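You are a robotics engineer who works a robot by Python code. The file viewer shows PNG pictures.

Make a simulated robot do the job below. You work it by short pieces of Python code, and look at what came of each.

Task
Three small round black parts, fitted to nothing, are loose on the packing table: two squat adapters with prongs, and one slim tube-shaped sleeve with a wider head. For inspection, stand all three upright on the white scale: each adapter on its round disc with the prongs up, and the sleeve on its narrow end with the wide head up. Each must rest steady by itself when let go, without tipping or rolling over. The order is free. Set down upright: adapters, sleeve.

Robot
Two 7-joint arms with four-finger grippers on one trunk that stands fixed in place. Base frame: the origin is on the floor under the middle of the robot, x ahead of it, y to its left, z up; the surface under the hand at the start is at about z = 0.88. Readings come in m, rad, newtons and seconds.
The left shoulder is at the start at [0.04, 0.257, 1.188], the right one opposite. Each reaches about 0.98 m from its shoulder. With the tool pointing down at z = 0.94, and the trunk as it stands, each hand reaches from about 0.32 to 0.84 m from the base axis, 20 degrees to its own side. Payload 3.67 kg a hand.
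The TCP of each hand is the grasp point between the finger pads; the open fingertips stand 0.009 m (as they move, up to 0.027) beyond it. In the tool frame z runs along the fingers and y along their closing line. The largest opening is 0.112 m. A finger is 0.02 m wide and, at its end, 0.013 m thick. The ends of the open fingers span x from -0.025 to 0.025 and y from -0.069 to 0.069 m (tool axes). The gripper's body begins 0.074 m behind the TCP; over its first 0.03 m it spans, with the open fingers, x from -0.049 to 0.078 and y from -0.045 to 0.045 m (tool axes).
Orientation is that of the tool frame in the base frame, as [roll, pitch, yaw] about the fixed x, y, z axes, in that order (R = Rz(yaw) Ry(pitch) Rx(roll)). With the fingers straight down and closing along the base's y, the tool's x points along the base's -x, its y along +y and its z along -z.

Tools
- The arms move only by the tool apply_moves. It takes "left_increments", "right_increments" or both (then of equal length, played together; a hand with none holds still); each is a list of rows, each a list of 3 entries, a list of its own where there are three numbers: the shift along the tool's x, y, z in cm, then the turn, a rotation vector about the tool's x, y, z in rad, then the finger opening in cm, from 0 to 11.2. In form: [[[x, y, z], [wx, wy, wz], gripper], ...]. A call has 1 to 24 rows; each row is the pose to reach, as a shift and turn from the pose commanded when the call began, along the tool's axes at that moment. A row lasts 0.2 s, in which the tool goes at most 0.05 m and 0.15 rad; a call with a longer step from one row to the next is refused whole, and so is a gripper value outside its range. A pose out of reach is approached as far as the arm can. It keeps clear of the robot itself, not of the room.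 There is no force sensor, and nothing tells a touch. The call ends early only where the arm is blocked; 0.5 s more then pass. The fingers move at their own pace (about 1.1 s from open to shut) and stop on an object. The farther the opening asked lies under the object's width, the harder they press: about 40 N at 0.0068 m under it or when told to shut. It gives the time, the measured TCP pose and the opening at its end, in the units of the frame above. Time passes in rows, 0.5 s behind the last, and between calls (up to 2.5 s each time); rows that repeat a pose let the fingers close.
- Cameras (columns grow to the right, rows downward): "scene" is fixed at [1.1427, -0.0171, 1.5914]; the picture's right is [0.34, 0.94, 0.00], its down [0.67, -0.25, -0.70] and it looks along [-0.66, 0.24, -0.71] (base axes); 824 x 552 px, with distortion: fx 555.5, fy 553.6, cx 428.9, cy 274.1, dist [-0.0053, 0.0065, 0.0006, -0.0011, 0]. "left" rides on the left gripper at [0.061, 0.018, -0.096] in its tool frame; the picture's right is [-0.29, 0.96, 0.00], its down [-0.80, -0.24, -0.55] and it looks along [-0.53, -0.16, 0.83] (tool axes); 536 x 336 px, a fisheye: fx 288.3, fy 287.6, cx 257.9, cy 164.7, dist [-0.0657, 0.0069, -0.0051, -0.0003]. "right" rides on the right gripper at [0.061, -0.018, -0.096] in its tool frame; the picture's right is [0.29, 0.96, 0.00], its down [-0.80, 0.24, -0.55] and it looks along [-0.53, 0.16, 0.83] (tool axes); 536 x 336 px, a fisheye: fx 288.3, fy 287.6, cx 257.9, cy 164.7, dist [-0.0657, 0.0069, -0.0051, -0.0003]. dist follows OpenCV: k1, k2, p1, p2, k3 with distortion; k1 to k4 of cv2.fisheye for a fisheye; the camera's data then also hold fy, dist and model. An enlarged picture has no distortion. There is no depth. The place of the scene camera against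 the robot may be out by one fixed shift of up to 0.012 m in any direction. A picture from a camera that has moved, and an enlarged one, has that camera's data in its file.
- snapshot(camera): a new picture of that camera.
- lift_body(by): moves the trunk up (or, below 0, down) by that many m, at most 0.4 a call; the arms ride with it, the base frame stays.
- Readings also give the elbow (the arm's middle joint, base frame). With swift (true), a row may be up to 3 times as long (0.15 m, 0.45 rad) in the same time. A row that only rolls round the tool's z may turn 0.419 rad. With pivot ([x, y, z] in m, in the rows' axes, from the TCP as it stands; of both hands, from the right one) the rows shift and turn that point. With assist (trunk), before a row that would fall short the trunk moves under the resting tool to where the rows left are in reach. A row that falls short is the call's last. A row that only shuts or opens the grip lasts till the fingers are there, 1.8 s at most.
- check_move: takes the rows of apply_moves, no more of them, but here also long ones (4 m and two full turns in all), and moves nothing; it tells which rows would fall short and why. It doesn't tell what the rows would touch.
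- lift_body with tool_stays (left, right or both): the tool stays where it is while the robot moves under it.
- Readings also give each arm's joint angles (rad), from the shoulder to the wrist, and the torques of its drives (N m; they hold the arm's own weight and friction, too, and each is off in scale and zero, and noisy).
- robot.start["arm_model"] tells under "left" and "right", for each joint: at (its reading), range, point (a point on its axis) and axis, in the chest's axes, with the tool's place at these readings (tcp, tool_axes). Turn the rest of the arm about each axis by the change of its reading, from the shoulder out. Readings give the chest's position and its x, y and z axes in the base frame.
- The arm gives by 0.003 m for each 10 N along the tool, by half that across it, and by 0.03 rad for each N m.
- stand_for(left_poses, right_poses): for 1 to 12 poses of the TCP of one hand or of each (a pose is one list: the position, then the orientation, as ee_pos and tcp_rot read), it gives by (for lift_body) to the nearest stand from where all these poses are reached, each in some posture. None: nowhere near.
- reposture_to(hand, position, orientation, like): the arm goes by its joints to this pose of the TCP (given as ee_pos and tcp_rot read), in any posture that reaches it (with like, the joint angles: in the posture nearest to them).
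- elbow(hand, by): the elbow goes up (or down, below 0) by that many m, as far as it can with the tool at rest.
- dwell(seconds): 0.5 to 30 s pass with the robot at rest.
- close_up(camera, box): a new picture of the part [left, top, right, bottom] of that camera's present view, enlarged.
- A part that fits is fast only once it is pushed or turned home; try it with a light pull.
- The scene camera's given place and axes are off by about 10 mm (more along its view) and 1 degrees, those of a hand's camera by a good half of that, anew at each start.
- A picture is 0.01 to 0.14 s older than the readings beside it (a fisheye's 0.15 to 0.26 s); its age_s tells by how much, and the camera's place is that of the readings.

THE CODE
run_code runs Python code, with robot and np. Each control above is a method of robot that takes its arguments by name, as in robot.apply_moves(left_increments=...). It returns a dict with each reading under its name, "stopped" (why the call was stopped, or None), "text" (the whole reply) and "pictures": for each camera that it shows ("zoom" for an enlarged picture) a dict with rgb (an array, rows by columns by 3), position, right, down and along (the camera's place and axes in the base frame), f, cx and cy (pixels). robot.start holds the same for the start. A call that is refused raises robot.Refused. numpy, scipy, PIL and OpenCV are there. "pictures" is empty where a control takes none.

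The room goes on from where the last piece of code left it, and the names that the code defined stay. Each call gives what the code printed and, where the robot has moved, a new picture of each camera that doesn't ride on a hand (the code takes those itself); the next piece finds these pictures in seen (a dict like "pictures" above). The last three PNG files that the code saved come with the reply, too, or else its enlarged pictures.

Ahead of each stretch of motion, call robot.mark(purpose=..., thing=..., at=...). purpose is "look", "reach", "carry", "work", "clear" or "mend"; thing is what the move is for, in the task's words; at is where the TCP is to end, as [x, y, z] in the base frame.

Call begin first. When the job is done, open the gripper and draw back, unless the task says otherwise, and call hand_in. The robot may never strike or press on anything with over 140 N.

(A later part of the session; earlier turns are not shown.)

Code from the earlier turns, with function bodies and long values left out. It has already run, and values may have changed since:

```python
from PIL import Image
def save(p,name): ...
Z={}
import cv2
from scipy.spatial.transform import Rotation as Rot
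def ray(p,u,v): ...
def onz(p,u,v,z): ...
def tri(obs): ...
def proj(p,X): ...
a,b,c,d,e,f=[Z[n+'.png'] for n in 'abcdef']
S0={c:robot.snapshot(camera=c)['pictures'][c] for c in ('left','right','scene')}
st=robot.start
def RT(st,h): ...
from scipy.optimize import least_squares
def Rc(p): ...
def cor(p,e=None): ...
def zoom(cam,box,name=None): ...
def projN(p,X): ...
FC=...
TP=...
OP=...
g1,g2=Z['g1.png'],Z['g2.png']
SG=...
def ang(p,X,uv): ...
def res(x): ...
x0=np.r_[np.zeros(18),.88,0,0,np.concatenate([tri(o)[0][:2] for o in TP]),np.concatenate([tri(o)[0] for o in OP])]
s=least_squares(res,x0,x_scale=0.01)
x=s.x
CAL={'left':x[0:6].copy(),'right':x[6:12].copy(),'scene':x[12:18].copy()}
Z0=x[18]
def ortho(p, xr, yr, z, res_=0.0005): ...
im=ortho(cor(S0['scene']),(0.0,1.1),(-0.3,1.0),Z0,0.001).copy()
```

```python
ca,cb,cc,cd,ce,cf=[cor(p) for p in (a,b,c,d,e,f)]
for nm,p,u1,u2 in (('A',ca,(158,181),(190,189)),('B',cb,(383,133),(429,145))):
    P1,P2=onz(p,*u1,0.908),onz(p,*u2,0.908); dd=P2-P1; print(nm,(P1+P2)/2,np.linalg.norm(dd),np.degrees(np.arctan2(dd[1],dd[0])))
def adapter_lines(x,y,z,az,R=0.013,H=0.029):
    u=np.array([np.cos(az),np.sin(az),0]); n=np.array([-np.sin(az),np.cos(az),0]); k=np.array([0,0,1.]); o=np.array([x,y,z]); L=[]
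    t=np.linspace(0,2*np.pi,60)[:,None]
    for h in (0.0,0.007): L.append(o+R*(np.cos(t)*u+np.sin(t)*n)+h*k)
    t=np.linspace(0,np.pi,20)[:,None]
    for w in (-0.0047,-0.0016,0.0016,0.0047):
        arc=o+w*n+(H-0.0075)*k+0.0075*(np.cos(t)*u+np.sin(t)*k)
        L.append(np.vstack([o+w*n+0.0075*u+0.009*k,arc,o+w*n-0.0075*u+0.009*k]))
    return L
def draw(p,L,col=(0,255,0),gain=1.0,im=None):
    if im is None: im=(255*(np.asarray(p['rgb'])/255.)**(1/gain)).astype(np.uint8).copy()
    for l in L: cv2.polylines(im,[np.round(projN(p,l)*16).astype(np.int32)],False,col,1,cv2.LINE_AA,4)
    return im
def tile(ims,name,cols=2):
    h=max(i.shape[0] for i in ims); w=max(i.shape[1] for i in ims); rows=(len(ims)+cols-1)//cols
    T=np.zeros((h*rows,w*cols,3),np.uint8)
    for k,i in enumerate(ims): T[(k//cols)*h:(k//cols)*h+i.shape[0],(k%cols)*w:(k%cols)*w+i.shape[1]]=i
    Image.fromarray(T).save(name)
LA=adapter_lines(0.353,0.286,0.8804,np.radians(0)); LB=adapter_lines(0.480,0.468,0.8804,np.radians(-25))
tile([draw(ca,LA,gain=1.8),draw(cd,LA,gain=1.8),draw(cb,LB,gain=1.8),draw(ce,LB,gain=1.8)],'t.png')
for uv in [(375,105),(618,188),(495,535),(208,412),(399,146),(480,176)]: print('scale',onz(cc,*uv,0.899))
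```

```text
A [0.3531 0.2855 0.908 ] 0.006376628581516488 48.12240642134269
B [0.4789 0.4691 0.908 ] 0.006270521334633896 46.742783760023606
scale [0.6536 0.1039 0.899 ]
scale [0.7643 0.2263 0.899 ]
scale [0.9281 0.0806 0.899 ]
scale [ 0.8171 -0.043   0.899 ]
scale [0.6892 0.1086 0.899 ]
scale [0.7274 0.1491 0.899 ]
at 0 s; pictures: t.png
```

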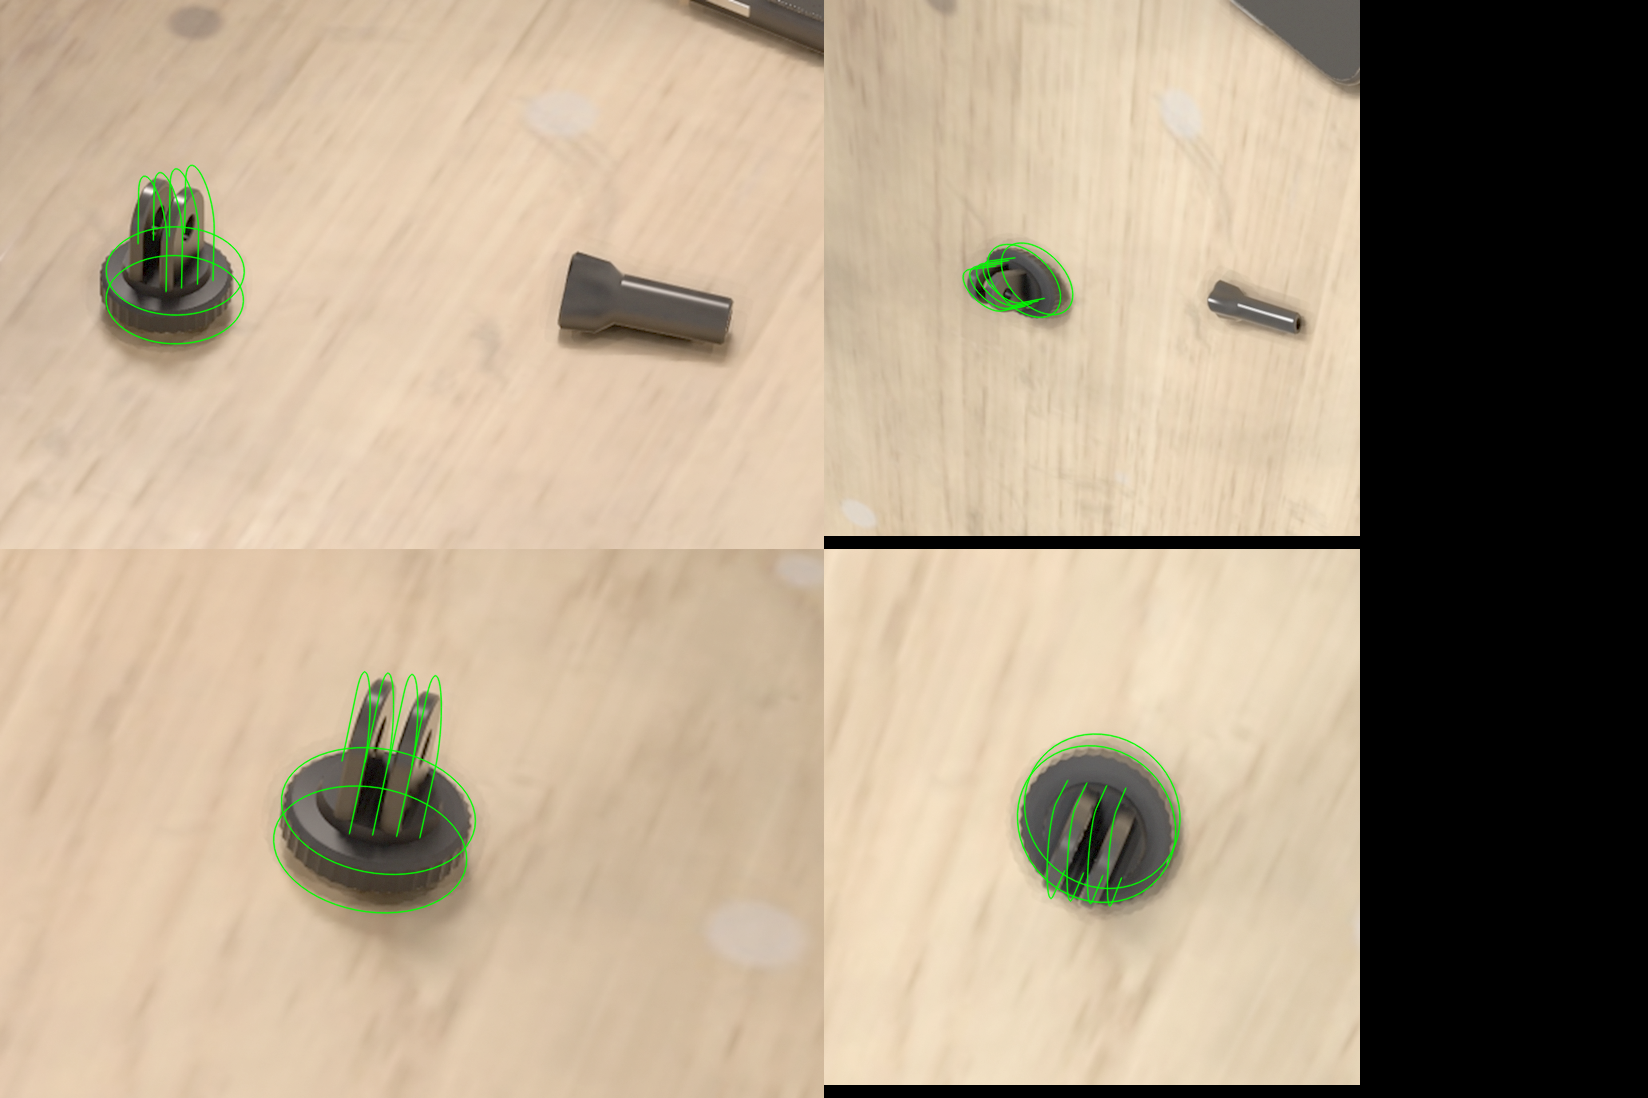

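```python
LA=adapter_lines(0.3531,0.2848,0.8804,np.radians(-42),0.0124,0.028); LB=adapter_lines(0.4803,0.4680,0.8804,np.radians(-43),0.0124,0.028)
tile([draw(ca,LA,gain=1.8),draw(cd,LA,gain=1.8),draw(cb,LB,gain=1.8),draw(ce,LB,gain=1.8)],'t.png')
AM=robot.start['arm_model']
def fk(h,q,stt=None):
    stt=stt or st
    m=AM[h]; R=np.eye(3); t=np.zeros(3); pts=[]
    for i in range(7):
        ax=np.array(m['axis'][i]); ax=ax/np.linalg.norm(ax); p=np.array(m['point'][i])
        pts.append(R@p+t)
        Ri=Rot.from_rotvec(ax*(q[i]-m['at'][i])).as_matrix(); t=R@(p-Ri@p)+t; R=R@Ri
    C=np.array(stt['chest axes']).T; c0=np.array(stt['chest position'])
    return C@R@np.array(m['tool_axes']).T, C@(R@np.array(m['tcp'])+t)+c0, np.array([C@p+c0 for p in pts])
for h in ('left','right'):
    R,t,pts=fk(h,st[h+'_joint angles']); print(h,t,st[h+'_ee_pos'],pts[3],st[h+'_elbow'])
def ik(h,R,t,q0,w=0.02):
    rg=np.array(AM[h]['range'])
    def r(q):
        Rq,tq,_=fk(h,q); return np.r_[(tq-t)*10,Rot.from_matrix(Rq@R.T).as_rotvec()*2,w*(q-q0)]
    s=least_squares(r,np.clip(q0,rg[:,0]+.011,rg[:,1]-.011),bounds=(rg[:,0]+.01,rg[:,1]-.01))
    return s.x,np.linalg.norm(s.fun[:3])/10,np.linalg.norm(s.fun[3:6])/2
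def toolR(az,lean):
    # fingers point down, leaning by `lean` toward azimuth az; tool x (camera side) opposite to az / up
    az,lean=np.radians(az),np.radians(lean); u=np.array([np.cos(az),np.sin(az),0]); k=np.array([0,0,1.])
    z=np.sin(lean)*u-np.cos(lean)*k; x=-np.cos(lean)*u-np.sin(lean)*k
    return np.array([x,np.cross(z,x),z]).T
def pose6(R,t): return [float(v) for v in np.r_[t,Rot.from_matrix(R).as_euler('xyz')]]
def interp(R0,t0,R1,t1,n):
    w=Rot.from_matrix(R1@R0.T).as_rotvec()
    return [(Rot.from_rotvec(w*s).as_matrix()@R0,t0+(t1-t0)*s) for s in np.linspace(0,1,n+1)[1:]]
def sim(h,q,way,n=8):
    R0,t0,_=fk(h,q)
    for nm,R1,t1 in way:
        worst=0
        for R,t in interp(R0,t0,R1,np.array(t1),n):
            q,e1,e2=ik(h,R,t,q); worst=max(worst,e1+e2*.1)
        print(nm,q.round(2),'err %.4f'%worst,'elbow',fk(h,q)[2][3].round(3),'wrist',fk(h,q)[2][5].round(3)); R0,t0=R1,np.array(t1)
    return q
sim('left',np.array(st['left_joint angles']),[('B',toolR(-43,15),[0.485,0.462,0.925]),('scale',toolR(-15,15),[0.80,0.145,0.945])])
q=sim('right',np.array(st['right_joint angles']),[('A',toolR(-42,15),[0.358,0.28,0.925]),('scale',toolR(10,15),[0.77,0.10,0.945])])
Rs=toolR(56+180,-72)
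print(Rs)
q=sim('right',q,[('mid',toolR(130,-10),[0.5,0.2,1.05]),('sleeve',Rs,[0.378,0.35,0.914])])
```

```text
left [0.4523 0.5314 1.1247] [0.4573, 0.5349, 1.1218] [0.096  0.6046 1.177 ] [0.0975, 0.6041, 1.1764]
right [0.5032 0.0043 1.087 ] [0.5072, 0.0084, 1.0838] [ 0.3786 -0.356   1.184 ] [0.3798, -0.3584, 1.1843]
B [ 0.59  1.62 -0.73  1.96  1.67 -1.18 -0.42] err 0.0000 elbow [0.061 0.608 1.198] wrist [0.443 0.501 1.139]
scale [ 1.29  0.25 -1.    0.84  0.98 -1.48  0.21] err 0.0000 elbow [0.379 0.316 1.109] wrist [0.745 0.16  1.159]
A [ 1.4  -0.39 -1.57  1.34 -1.91  1.77 -0.7 ] err 0.0081 elbow [ 0.348 -0.093  1.135] wrist [0.316 0.307 1.14 ]
scale [ 1.52 -0.38 -1.47  0.18 -1.8   1.29 -2.74] err 0.0032 elbow [ 0.354 -0.097  1.174] wrist [0.71  0.088 1.158]
[[ 0.1728  0.829   0.5318]
 [ 0.2562 -0.5592  0.7885]
 [ 0.9511  0.     -0.309 ]]
mid [ 2.78 -0.39 -2.39  1.94 -1.63  0.14 -2.99] err 0.1162 elbow [ 0.175 -0.102  1.475] wrist [0.365 0.097 1.184]
sleeve [ 2.57 -0.39 -2.17  2.04 -2.85  0.59 -2.99] err 0.1711 elbow [ 0.227 -0.098  1.442] wrist [0.261 0.129 1.113]
at 0 s; pictures: t.png
```

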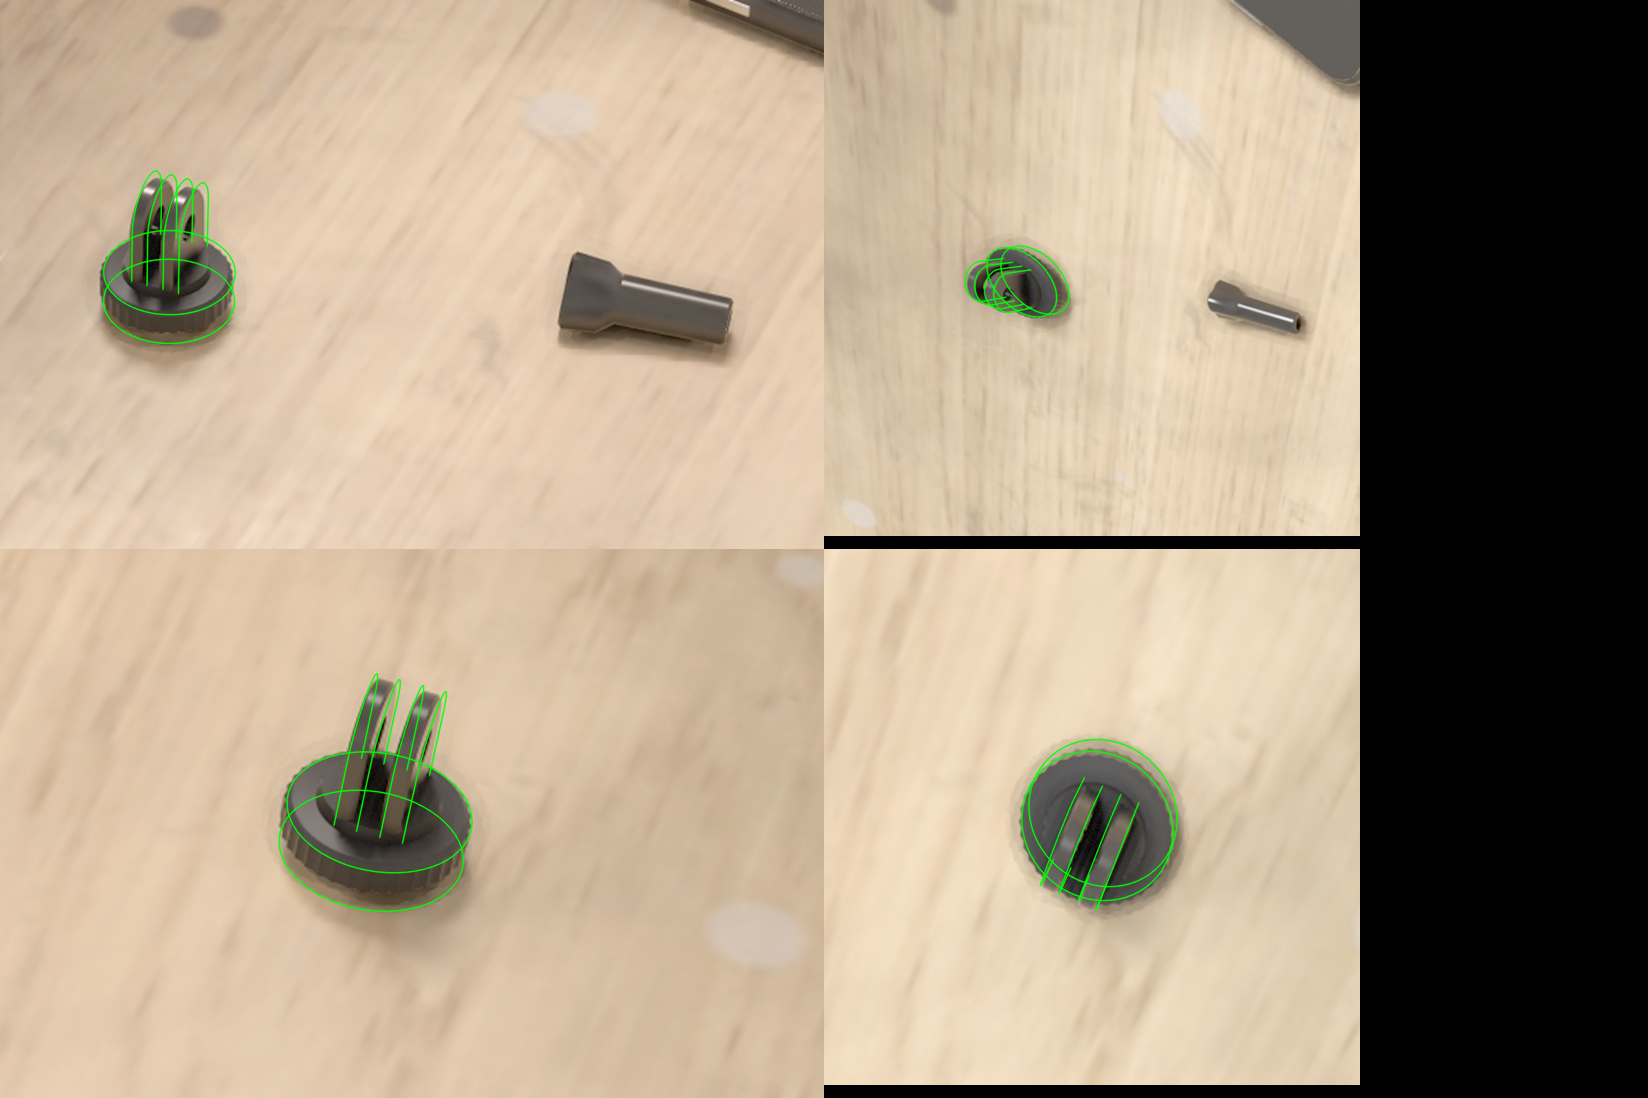

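```python
rng=np.random.default_rng(0)
def sols(h,R,t,dz=0,n=40):
    rg=np.array(AM[h]['range']); out=[]
    for k in range(n):
        q0=rg[:,0]+(rg[:,1]-rg[:,0])*rng.random(7)
        q,e1,e2=ik(h,R,np.array(t)-[0,0,dz],q0,0.002)
        if e1<0.002 and e2<0.01:
            m=np.min(np.minimum(q-rg[:,0],rg[:,1]-q)); out.append((m,q,fk(h,q)[2][3]+[0,0,dz]))
    out.sort(key=lambda o:-o[0]); return out
for h in ('right','left'):
  for dz in (0,-0.15,0.15):
    o=sols(h,Rs,[0.378,0.35,0.914],dz,25); print(h,dz,len(o))
    for m,q,el in o[:4]: print('   %.2f'%m,q.round(2),el.round(3))
print(robot.stand_for(right_poses=[pose6(Rs,[0.378,0.35,0.914])])['text'])
print(robot.stand_for(left_poses=[pose6(Rs,[0.378,0.35,0.914])])['text'])
```

```text
right 0 5
   0.37 [ 1.07 -0.03 -1.74  1.77 -0.15 -0.9  -1.78] [ 0.344 -0.215  1.014]
   0.30 [ 0.31 -0.1  -1.22  1.77 -0.19 -0.78 -2.68] [ 0.157 -0.192  0.861]
   0.01 [ 1.87 -0.39 -2.22  1.77  0.02 -0.96 -0.82] [ 0.347 -0.099  1.262]
   0.01 [ 1.87 -0.39 -2.22  1.77  0.02 -0.96 -0.82] [ 0.347 -0.099  1.262]
right -0.15 9
   0.35 [ 1.41 -0.05 -1.62  1.91  0.22 -1.03 -1.79] [ 0.384 -0.206  0.98 ]
   0.34 [ 1.14 -0.06 -1.47  1.91  0.15 -1.07 -2.06] [ 0.358 -0.203  0.895]
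   0.34 [ 1.13 -0.06 -1.46  1.91  0.15 -1.07 -2.08] [ 0.356 -0.203  0.891]
   0.01 [ 1.83 -0.12 -1.83  1.91 -2.85  0.93  1.79] [ 0.376 -0.184  1.117]
right 0.15 16
   0.39 [ 0.58 -0.01 -1.6   1.47 -0.55 -0.6  -1.89] [ 0.233 -0.22   1.044]
   0.29 [ 1.   -0.11 -2.01  1.47 -0.47 -0.79 -1.37] [ 0.324 -0.187  1.14 ]
   0.24 [ 0.85 -0.06 -1.86  1.47  2.62  0.73  1.59] [ 0.297 -0.206  1.101]
   0.24 [ 1.1  -0.16 -2.1   1.47 -0.44 -0.83 -1.25] [ 0.337 -0.172  1.167]
left 0 12
   0.04 [-0.54  0.06 -0.28  2.47 -1.24 -1.37 -2.04] [-0.113  0.269  0.87 ]
   0.04 [-0.19  0.76 -0.58  2.47 -0.83 -1.97 -1.69] [0.015 0.486 0.921]
   0.01 [-0.16  0.8  -0.62  2.47 -0.79 -2.   -1.66] [0.026 0.496 0.929]
   0.01 [-0.16  0.8  -0.62  2.47 -0.79 -2.   -1.66] [0.026 0.496 0.929]
left -0.15 0
left 0.15 16
   0.39 [-0.52  0.26 -0.34  2.12  1.93  1.4   1.54] [-0.104  0.336  1.025]
   0.39 [-0.54  0.2  -0.31  2.12 -1.24 -1.35 -1.62] [-0.112  0.318  1.025]
   0.35 [-0.61 -0.05 -0.19  2.12 -1.39 -1.12 -1.68] [-0.134  0.232  1.031]
   0.27 [-0.62 -0.13 -0.15  2.12 -1.43 -1.05 -1.69] [-0.136  0.205  1.036]
by: 0.0
by: 0.0
at 0 s; pictures: scene
```

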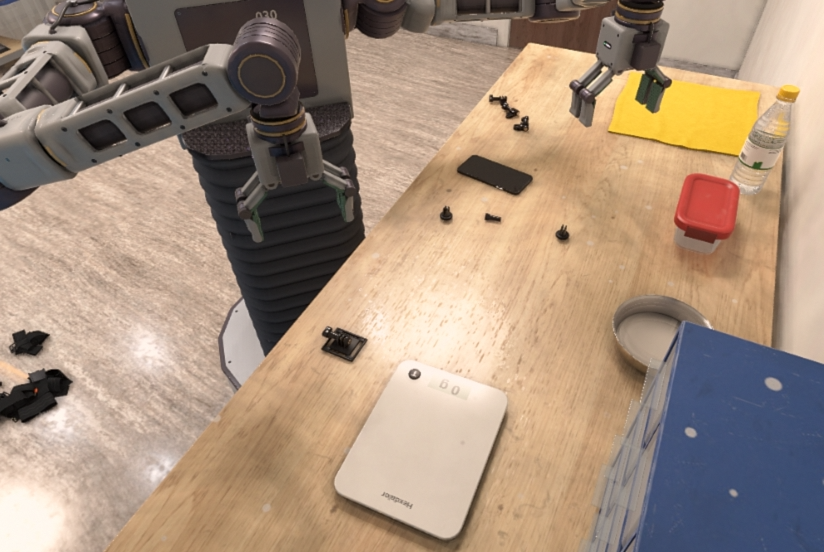

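```python
from scipy.interpolate import CubicSpline
CMD={h:RT(st,h) for h in ('left','right')}
CMD['left']=(toolR(0,0),CMD['left'][1]); CMD['right']=(toolR(0,0),CMD['right'][1])
GR={'left':11.2,'right':11.2}
LOG=[]
def ease(s): return s*s*(3-2*s)
def path(h,way,vmax=0.04,wmax=0.125,nmin=3,start=None):
    """smooth path from the commanded pose through waypoints [(R,t),...]; returns list of (R,t)"""
    R0,t0=start or CMD[h]; Rs_=[R0]+[w[0] for w in way]; ts=[t0]+[np.array(w[1],float) for w in way]
    from scipy.spatial.transform import RotationSpline
    from scipy.interpolate import PchipInterpolator
    seg=[max(np.linalg.norm(ts[i+1]-ts[i])/vmax,np.linalg.norm(Rot.from_matrix(Rs_[i+1]@Rs_[i].T).as_rotvec())/wmax,0.3) for i in range(len(way))]
    k=np.r_[0,np.cumsum(seg)]
    P=PchipInterpolator(k,np.array(ts)) if len(way)>1 else (lambda s: ts[0]+(ts[1]-ts[0])*s/k[1])
    from scipy.spatial.transform import Slerp
    Q=Slerp(k,Rot.from_matrix(np.array(Rs_)))
    n=max(nmin,int(np.ceil(k[-1])))
    while True:
        # trapezoid speed profile with soft ends
        v=np.minimum(1,np.minimum((np.arange(n)+0.7)/2.2,(n-1-np.arange(n)+0.5)/2.6)); s=np.cumsum(v)/v.sum()*k[-1]; s=np.minimum(s,k[-1])
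        out=[(Q(x).as_matrix(),np.array(P(x))) for x in s]; prev=[(R0,t0)]+out[:-1]
        dm=max(np.linalg.norm(o[1]-p[1]) for o,p in zip(out,prev)); wm=max(np.linalg.norm(Rot.from_matrix(o[0]@p[0].T).as_rotvec()) for o,p in zip(out,prev))
        if dm<=min(vmax*1.12,0.049) and wm<=min(wmax*1.12,0.147): return out
        n+=1
def rows(h,poses,g):
    R0,t0=CMD[h]; gs=g if isinstance(g,(list,np.ndarray)) else [g]*len(poses)
    return [[[float(x) for x in 100*R0.T@(t-t0)],[float(x) for x in Rot.from_matrix(R0.T@R).as_rotvec()],float(gg)] for (R,t),gg in zip(poses,gs)]
def report(r,h):
    R,t=RT(r,h); Rc_,tc=CMD[h]
    print(h,'t=%.1f'%r['t'],'stopped',r['stopped'],'pos',t,'err mm',((t-tc)*1000).round(1),'rot err',Rot.from_matrix(R@Rc_.T).as_rotvec().round(4),'gap',r[h+'_finger_gap'],'q',r[h+'_joint angles'],'chest z',r['chest position'][2])
def go(h,poses,g):
    global st
    gs=list(g) if isinstance(g,(list,np.ndarray)) else [g]*len(poses)
    r=robot.apply_moves(**{h+'_increments':rows(h,poses,gs)})
    CMD[h]=poses[-1]; GR[h]=gs[-1]; st=r; LOG.append((h,CMD[h],r)); report(r,h); return r
def chk(h,poses,g=None):
    r=robot.check_move(**{h+'_increments':rows(h,poses,GR[h] if g is None else g)}); print(len(poses),'rows:',r['text'][:600]); return r
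st0=robot.start
RB=toolR(-43,15); PG=np.array([0.015,0,0.020])
tB=np.array([0.4803,0.4680,Z0+0.0215])-RB@PG
hov=tB+np.array([0,0,0.045])
P=path('left',[(RB,hov)])
chk('left',P,3.5)
robot.mark(purpose='reach',thing='adapter',at=[float(v) for v in tB])
r=go('left',P,3.5); print(r['text'])
def snap(cam):
    p=robot.snapshot(camera=cam)['pictures'][cam]; p['cam']=cam; return p
L1=snap('left'); st1=st
Image.fromarray(cv2.resize(L1['rgb'],None,fx=2,fy=2,interpolation=cv2.INTER_CUBIC)).save('l.png')
R,t=RT(st,'left'); print(R.T@(L1['position']-t),R.T@L1['right'],R.T@L1['along'])
```

```text
8 rows: every row is in reach
left t=2.8 stopped None pos [0.4859 0.4594 0.9723] err mm [-1.2 -2.2  2.2] rot err [-0.0006  0.0002  0.0017] gap 0.0353 q [0.593, 1.663, -0.634, 1.988, 1.726, -1.26, -0.407] chest z 1.1867
t: 2.8
left_ee_pos: [0.4859, 0.4594, 0.9723]
left_tcp_rot: [-3.141, 0.262, 2.393]
left_finger_gap: 0.0353
left_joint angles: [0.593, 1.663, -0.634, 1.988, 1.726, -1.26, -0.407]
left_joint torques: [12.88, 15.14, 13.55, -0.37, -0.07, 0.25, 0.09]
left_elbow: [0.0539, 0.6089, 1.2133]
right_ee_pos: [0.5069, 0.0083, 1.0839]
right_tcp_rot: [-3.14, -0.002, 3.141]
right_finger_gap: 0.1121
right_joint angles: [1.529, 0.37, -1.241, 1.702, -1.571, 1.887, -1.817]
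right_joint torques: [23.61, -0.83, 12.02, 1.26, -0.05, -0.03, -0.27]
right_elbow: [0.3784, -0.3536, 1.1834]
left joints allow a turn about the tool's z of: [2.443, -3.316]
trunk travel left (down, up): [-0.309, 0.205]
chest position: [0.0046, 0.002, 1.1867]
chest axes: [[1.0, 0.0, -0.004], [0.0, 1.0, -0.0019], [0.004, 0.0019, 1.0]]
[ 0.0624  0.0191 -0.0954] [-0.2895  0.9572  0.0003] [-0.5295 -0.1604  0.8331]
at 3 s; pictures: scene, l.png
```

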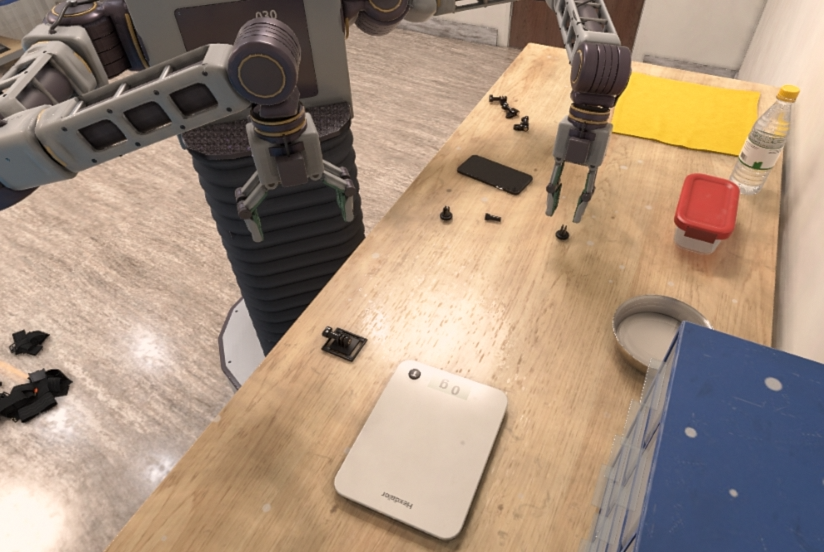

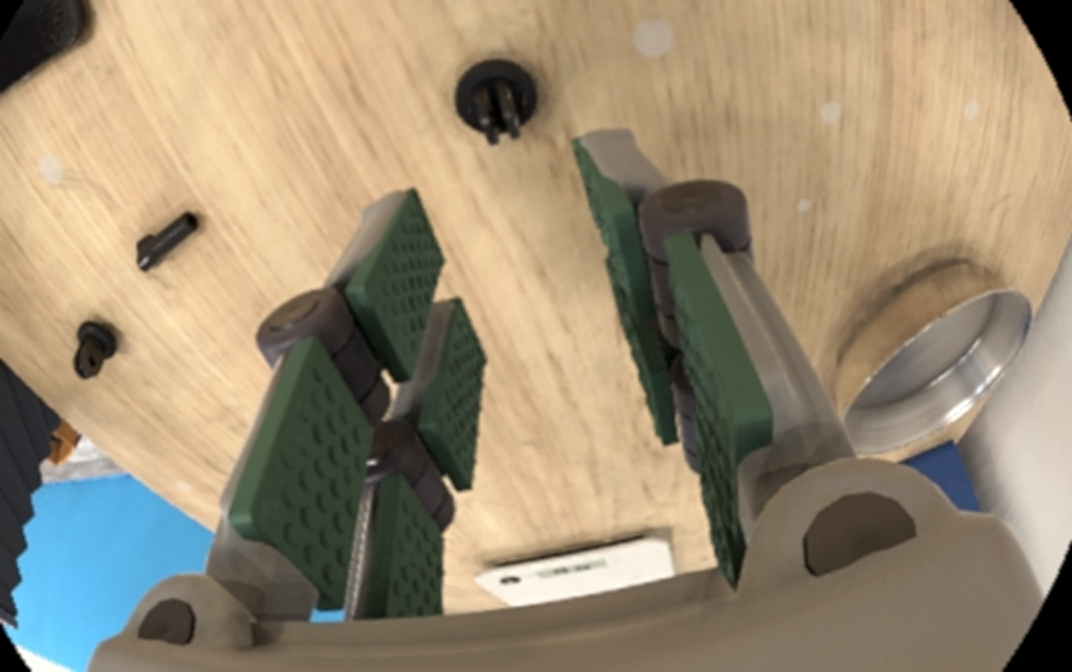

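```python
zB=zoom('left',[215,20,315,120],'zB.png'); zF=zoom('left',[180,55,330,205],'zF.png'); zS=zoom('left',[58,95,110,147],'zS.png')
zG=zoom('scene',[525,160,615,250],'zG.png')
def padlines(R,t,gap,zt):
    L=[]
    for sy in (-1,1):
        for x0,x1 in ((0.025,0.005),(-0.005,-0.025)):
            y=sy*(gap/2+0.0006); L.append(np.array([t+R@np.array(p) for p in ((x0,y,zt-0.03),(x0,y,zt),(x1,y,zt),(x1,y,zt-0.03))]))
    return L
R,t=RT(st,'left'); PL=padlines(R,t,st['left_finger_gap'],0.026)
tile([draw(cor(zB),LB+PL,gain=1.5),draw(cor(zF),PL,gain=1.2),draw(cor(zS),[],gain=1.8),draw(cor(zG),LB+PL,gain=1.3)],'t.png')
```

```text
at 3 s; pictures: zS.png, zG.png, t.png
```

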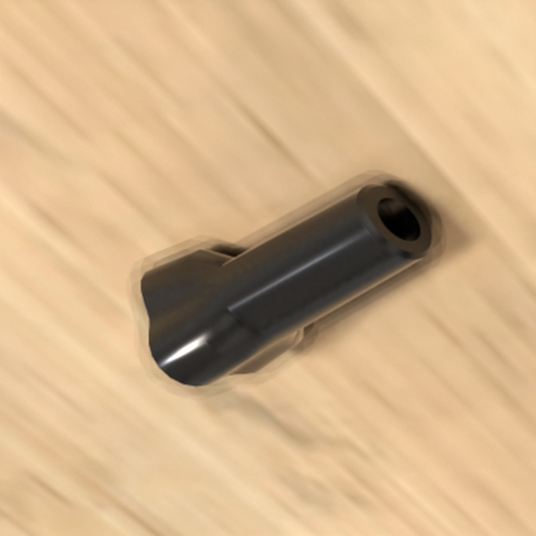

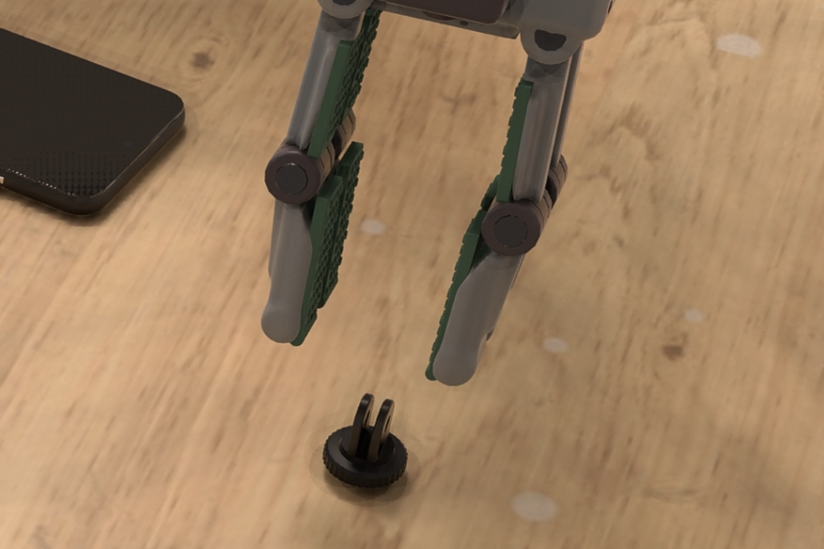

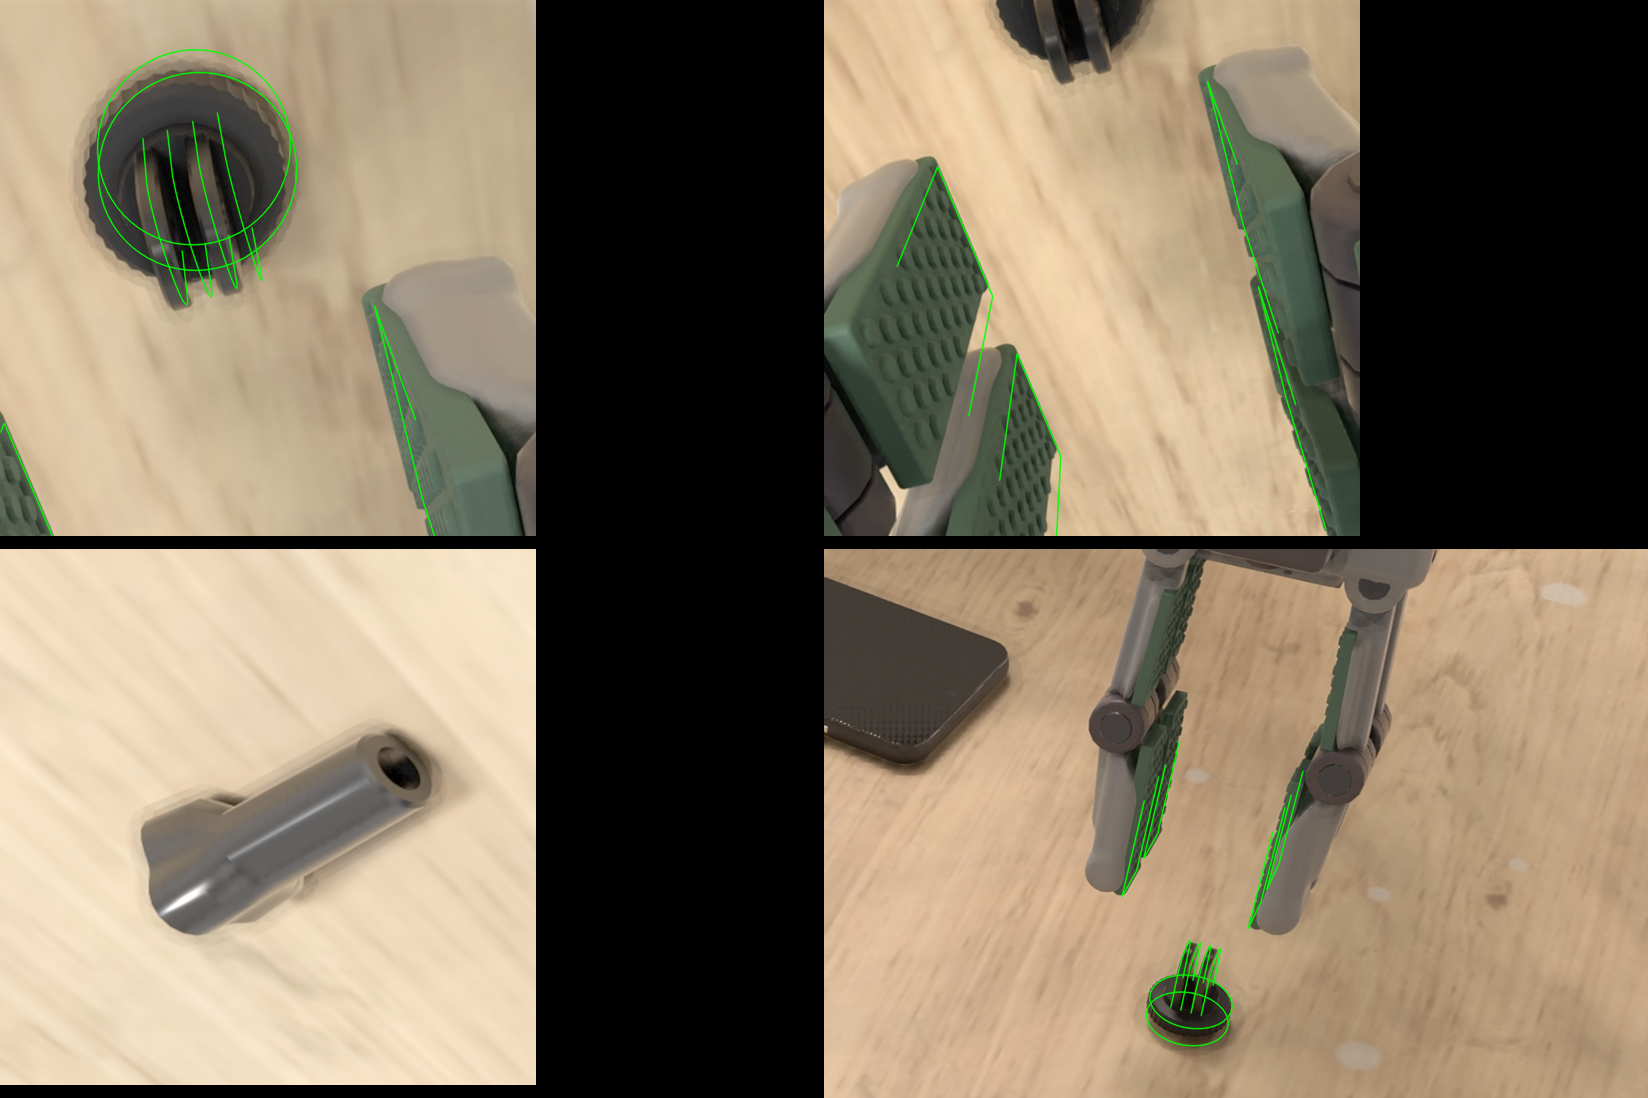

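```python
# views: each is a list of pictures that share one camera pose
def grid_zoom(cam,boxes): return [zoom(cam,b) for b in boxes]
SC=grid_zoom('scene',[[x,y,x+206,y+138] for x,y in ((400,150),(560,150),(330,260),(500,260),(290,370),(450,380))])
VIEWS={'S':SC,'L0':[S0['left'],d,e],'R0':[S0['right']]+grid_zoom('right',[[x,y,x+150,y+150] for x,y in ((140,20),(270,0),(380,0),(130,170),(250,150))]),
       'L1':grid_zoom('left',[[x,y,x+140,y+140] for x,y in ((10,20),(110,0),(220,0),(330,0),(390,40),(210,130))])}
def tablemask(im):
    hsv=cv2.cvtColor(im,cv2.COLOR_RGB2HSV).astype(int); m=(hsv[...,0]>=7)&(hsv[...,0]<=24)&(hsv[...,2]>135)&(hsv[...,1]>25)&(hsv[...,1]<150)
    return m
def prep(p,xr,yr,z,rs):
    im=ortho(cor(p),xr,yr,z,rs); m=tablemask(im); m=cv2.erode(m.astype(np.uint8),np.ones((9,9),np.uint8))>0
    g=np.log(cv2.cvtColor(im,cv2.COLOR_RGB2GRAY).astype(np.float32)+5)
    return cv2.GaussianBlur(g,(0,0),1.2)-cv2.GaussianBlur(g,(0,0),7),m
def match(va,vb,xr=(0.2,0.95),yr=(-0.15,0.75),rs=0.0007,hw=28,sr=9,step=40,th=0.62):
    out=[]
    A=[(p,)+prep(p,xr,yr,Z0,rs) for p in VIEWS[va]]; B=[(p,)+prep(p,xr,yr,Z0,rs) for p in VIEWS[vb]]
    H,W=A[0][1].shape
    for i in range(hw+sr,H-hw-sr,step):
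        for j in range(hw+sr,W-hw-sr,step):
            X=np.array([xr[0]+i*rs,yr[0]+j*rs,Z0])
            if X[0]+X[1]<0.51: continue
            best=None
            for pa,ga,ma in A:
                if not ma[i-hw:i+hw+1,j-hw:j+hw+1].all(): continue
                for pb,gb,mb in B:
                    if not mb[i-hw-4:i+hw+5,j-hw-4:j+hw+5].all(): continue
                    c_=cv2.matchTemplate(gb[i-hw-sr:i+hw+sr+1,j-hw-sr:j+hw+sr+1],ga[i-hw:i+hw+1,j-hw:j+hw+1],cv2.TM_CCOEFF_NORMED)
                    u,v=np.unravel_index(c_.argmax(),c_.shape)
                    if min(u,v)<1 or max(u,v)>2*sr-1 or c_[u,v]<th: continue
                    n=c_[u-1:u+2,v-1:v+2].astype(float); g=np.array([n[2,1]-n[0,1],n[1,2]-n[1,0]])/2
                    Hs=-np.array([[n[2,1]+n[0,1]-2*n[1,1],(n[2,2]+n[0,0]-n[0,2]-n[2,0])/4],[0,n[1,2]+n[1,0]-2*n[1,1]]]); Hs[1,0]=Hs[0,1]
                    ev=np.linalg.eigvalsh(Hs)
                    if ev[0]<0.004: continue
                    dd=np.linalg.solve(Hs,g)
                    if abs(dd).max()>1.5: continue
                    off=(np.array([u,v])-sr+dd)*rs
                    if best is None or c_[u,v]>best[0]:
                        Wm=np.linalg.cholesky(Hs/ev[1]*0.85+0.15*np.eye(2)*0.5).T
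                        best=(c_[u,v],(va,camray(pa,projN(cor(pa),X)[0])),(vb,camray(pb,projN(cor(pb),X+np.r_[off,0])[0])),Wm,X,off)
            if best: out.append(best)
    return out
def camray(p,uv):
    o,dv=ray(p,*uv); M=np.array([p['right'],p['down'],p['along']],float).T; v=np.linalg.solve(M,dv); return v/np.linalg.norm(v)
M=[]
for va,vb in (('S','L0'),('S','L1'),('L0','L1'),('S','R0'),('L0','R0')):
    m=match(va,vb); M+=m; print(va,vb,len(m),np.median([x[5] for x in m],0)*1000 if m else None)
```

```text
S L0 77 [-0.7544 -0.4914]
S L1 31 [-0.0299 -0.885 ]
L0 L1 43 [0.9303 0.1649]
S R0 59 [ 0.5897 -0.0102]
L0 R0 97 [ 1.5514 -0.5967]
at 3 s; pictures: 049_zoom.png, 050_zoom.png, 051_zoom.png
```

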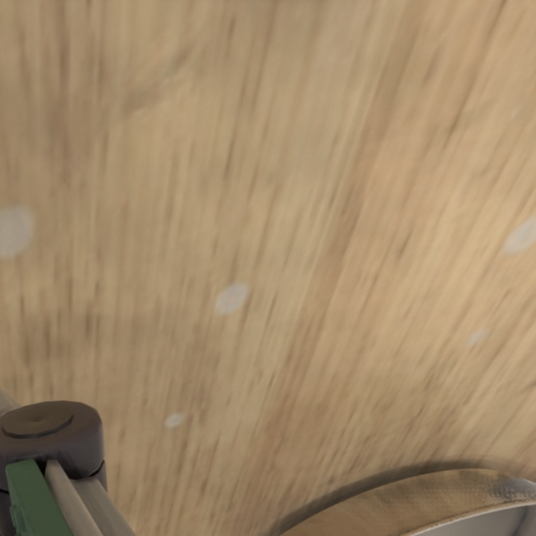

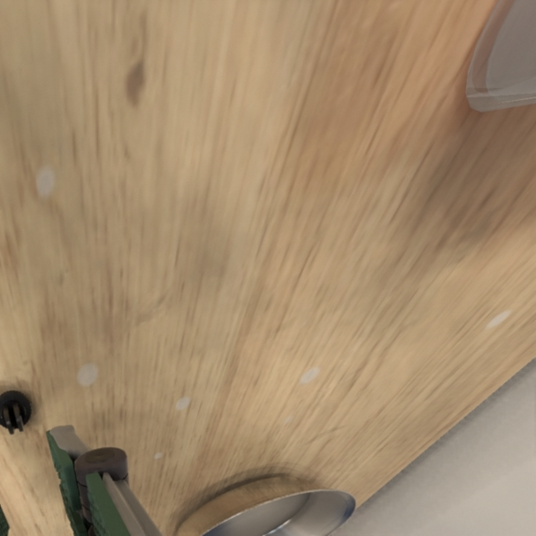

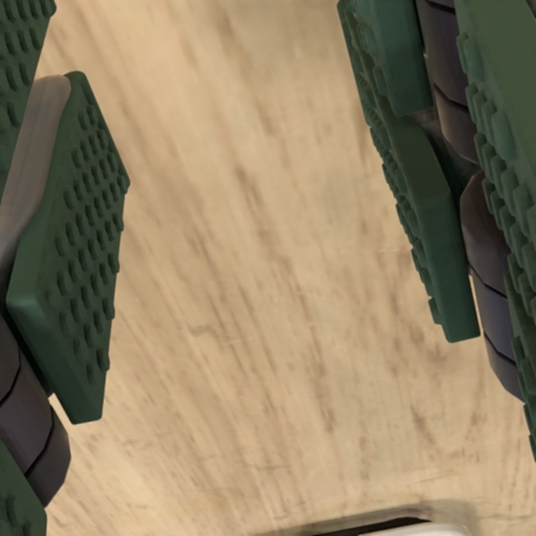

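```python
VST={'L0':st0,'R0':st0,'L1':st1}
CT={}
for h,v in (('left','L0'),('right','R0')):
    R,t=RT(st0,h); p=VIEWS[v][0]; CT[h]=(R.T@Rc(p),R.T@(np.array(p['position'])-t))
def toolpose(p,dv=np.zeros(6)):
    Rn,tn=CT[p['cam']]; R=Rc(p)@Rn.T; t=np.array(p['position'])-R@tn
    return Rot.from_rotvec(dv[3:]).as_matrix()@R,t+dv[:3]
def campose(v,E,D):
    p=VIEWS[v][0]; e=E[p['cam']]
    if p['cam']=='scene': R,t=Rc(p),np.array(p['position'])
    else:
        Rt,tt=toolpose(p,D[v]); Rn,tn=CT[p['cam']]; R,t=Rt@Rn,tt+Rt@tn
    return R@Rot.from_rotvec(e[3:]).as_matrix(),t+R@e[:3]
# pad corner observations: (seen in view, ray, tool of view, x, side, finger-shape key, sigma)
PO=[]
for n,(sy,uvs) in FC.items():
    v='L0' if n[0]=='l' else 'R0'
    for xx,uv in zip((0.025,0.005,-0.005,-0.025),uvs): PO.append((v,camray(Z[n],uv),v,xx,sy,'open',0.004))
for p,h,(xx,yy),uv in SG: PO.append(('S',camray(p,uv),'L0' if h=='left' else 'R0',xx,np.sign(yy),'open',0.0015))
for xx,sy,uv in ((.025,-1,(111,158)),(.005,-1,(165,290)),(-.005,-1,(190,346)),(-.025,-1,(234,450)),(.025,1,(376,70)),(-.005,1,(428,278))): PO.append(('L1',camray(zF,uv),'L1',xx,sy,'g35',0.004))
for xx,sy,uv in ((-.025,-1,(300,345)),(-.025,1,(427,377))): PO.append(('S',camray(zG,uv),'L1',xx,sy,'g35',0.001))
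FS={'open':[0.0565,0.009,0.001],'g35':[0.018,0.026,0.0015]}
def solve(verbose=True):
    global CAL,Z0,DV,FSH
    hv=[v for v in VIEWS if VIEWS[v][0]['cam']!='scene']; fk_=list(FS)
    grp={}
    for m in M: grp.setdefault((m[1][0],m[2][0]),[]).append(m)
    G={k:(np.array([m[1][1] for m in g]),np.array([m[2][1] for m in g]),np.array([m[3] for m in g])) for k,g in grp.items()}
    def un(x):
        E={'left':x[0:6],'right':x[6:12],'scene':x[12:18]}; D={v:x[19+6*i:25+6*i] for i,v in enumerate(hv)}; o=19+6*len(hv)
        return E,x[18],D,{k:x[o+2*i:o+2*i+2] for i,k in enumerate(fk_)}
    def res(x,det=False):
        E,z0,D,F=un(x); r=[]
        for k,s,w in (('left',.005,.01),('right',.005,.01),('scene',.012,.017)): r+=[E[k][:3]/s,E[k][3:]/w]
        for v in hv: r+=[D[v][:3]/0.0005,D[v][3:]/0.0012]
        for k in fk_: r+=[(F[k]-FS[k][:2])/FS[k][2]]
        CP={v:campose(v,E,D) for v in VIEWS}; TPz={v:toolpose(VIEWS[v][0],D[v]) for v in hv}
        rr=[]
        for v,dv,tv,xx,sy,k,sg in PO:
            R,t=TPz[tv]; X=t+R@np.array([xx,sy*F[k][0],F[k][1]]); w=X-CP[v][1]; rr.append(np.cross(CP[v][0]@dv,w/np.linalg.norm(w))/sg)
        r+=rr
        if det: print('pads rms',np.sqrt(np.mean(np.concatenate(rr)**2)))
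        for (va,vb),(A,B,W) in G.items():
            Ps=[]
            for v,d_ in ((va,A),(vb,B)):
                R,t=CP[v]; dw=d_@R.T; Ps.append(t[:2]+dw[:,:2]*((z0-t[2])/dw[:,2])[:,None])
            e_=np.einsum('nij,nj->ni',W,Ps[0]-Ps[1])/0.0004
            if det: print(va,vb,len(A),'median mm',np.median(np.linalg.norm(e_,axis=1))*.4)
            nn=np.linalg.norm(e_,axis=1,keepdims=True)+1e-9; r.append((e_/nn*np.sqrt(np.log1p(nn**2))).ravel())
        return np.concatenate(r)
    x0=np.r_[CAL['left'],CAL['right'],CAL['scene'],Z0,np.zeros(6*len(hv)),np.concatenate([FS[k][:2] for k in fk_])]
    s=least_squares(res,x0,x_scale=0.001); E,Z0,DV,FSH=un(s.x); CAL={k:v.copy() for k,v in E.items()}
    if verbose:
        res(s.x,True); sd=np.sqrt(np.diag(np.linalg.inv(s.jac.T@s.jac)))
        print(CAL,'\nZ0',Z0,'+-',sd[18],FSH); print({v:(DV[v]*1000).round(1) for v in DV})
solve()
R,t=toolpose(VIEWS['L1'][0]); R2,t2=RT(st1,'left'); print(t-t2,Rot.from_matrix(R@R2.T).as_rotvec())
```

```text
pads rms 0.4062941536941989
S L0 77 median mm 0.12428827037346897
S L1 31 median mm 0.12033704835292203
L0 L1 43 median mm 0.1497949102936482
S R0 59 median mm 0.6069158988215246
L0 R0 97 median mm 0.3565541346015364
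{'left': array([-0.0033,  0.0021,  0.004 ,  0.001 , -0.0021,  0.0113]), 'right': array([-0.0036,  0.0044,  0.0105, -0.0048, -0.0057, -0.0031]), 'scene': array([-0.004 ,  0.0057,  0.0192, -0.0007, -0.0178, -0.0011])} 
Z0 0.8805519559901851 +- 0.0008638085234052176 {'open': array([0.0565, 0.0089]), 'g35': array([0.0179, 0.0255])}
{'L0': array([-0.4, -0.4,  0.7,  0.6, -0. ,  0.8]), 'R0': array([-0.2,  0.2,  0.2,  0. , -0.1,  0.1]), 'L1': array([ 0.6,  0.2, -0.9, -0.4,  0.4, -0.7])}
[-0.0011  0.0004 -0.0007] [ 0.0017  0.0002 -0.0009]
at 3 s; pictures: none, as the robot has not moved
```

```python
def cv_(p,v):
    if p['cam']=='scene' or v is None: return cor(p)
    R,t=campose(v,CAL,DV); q=dict(p); q['position']=t; q['right'],q['down'],q['along']=R.T; return q
def fitB(x,y,az,H=0.0272): return adapter_lines(x,y,Z0,np.radians(az),0.0124,H)
print(tri([(cv_(zB,'L1'),188,173),(cv_(e,'L0'),272,280),(cor(b),376,266)]))
LB=fitB(0.4803,0.4672,-42)
zT1=zoom('scene',[400,360,480,410]); zT2=zoom('right',[275,190,335,255]); zT3=zoom('left',[235,262,345,305])
tile([draw(cv_(zB,'L1'),LB,gain=1.5),draw(cv_(e,'L0'),LB,gain=1.5),draw(cor(b),LB,gain=1.5),zT1['rgb'],zT2['rgb'],zT3['rgb']],'t.png')
```

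```text
(array([0.4799, 0.4673, 0.8868]), [0.0007, 0.0007, 0.0005])
at 3 s; pictures: t.png
```

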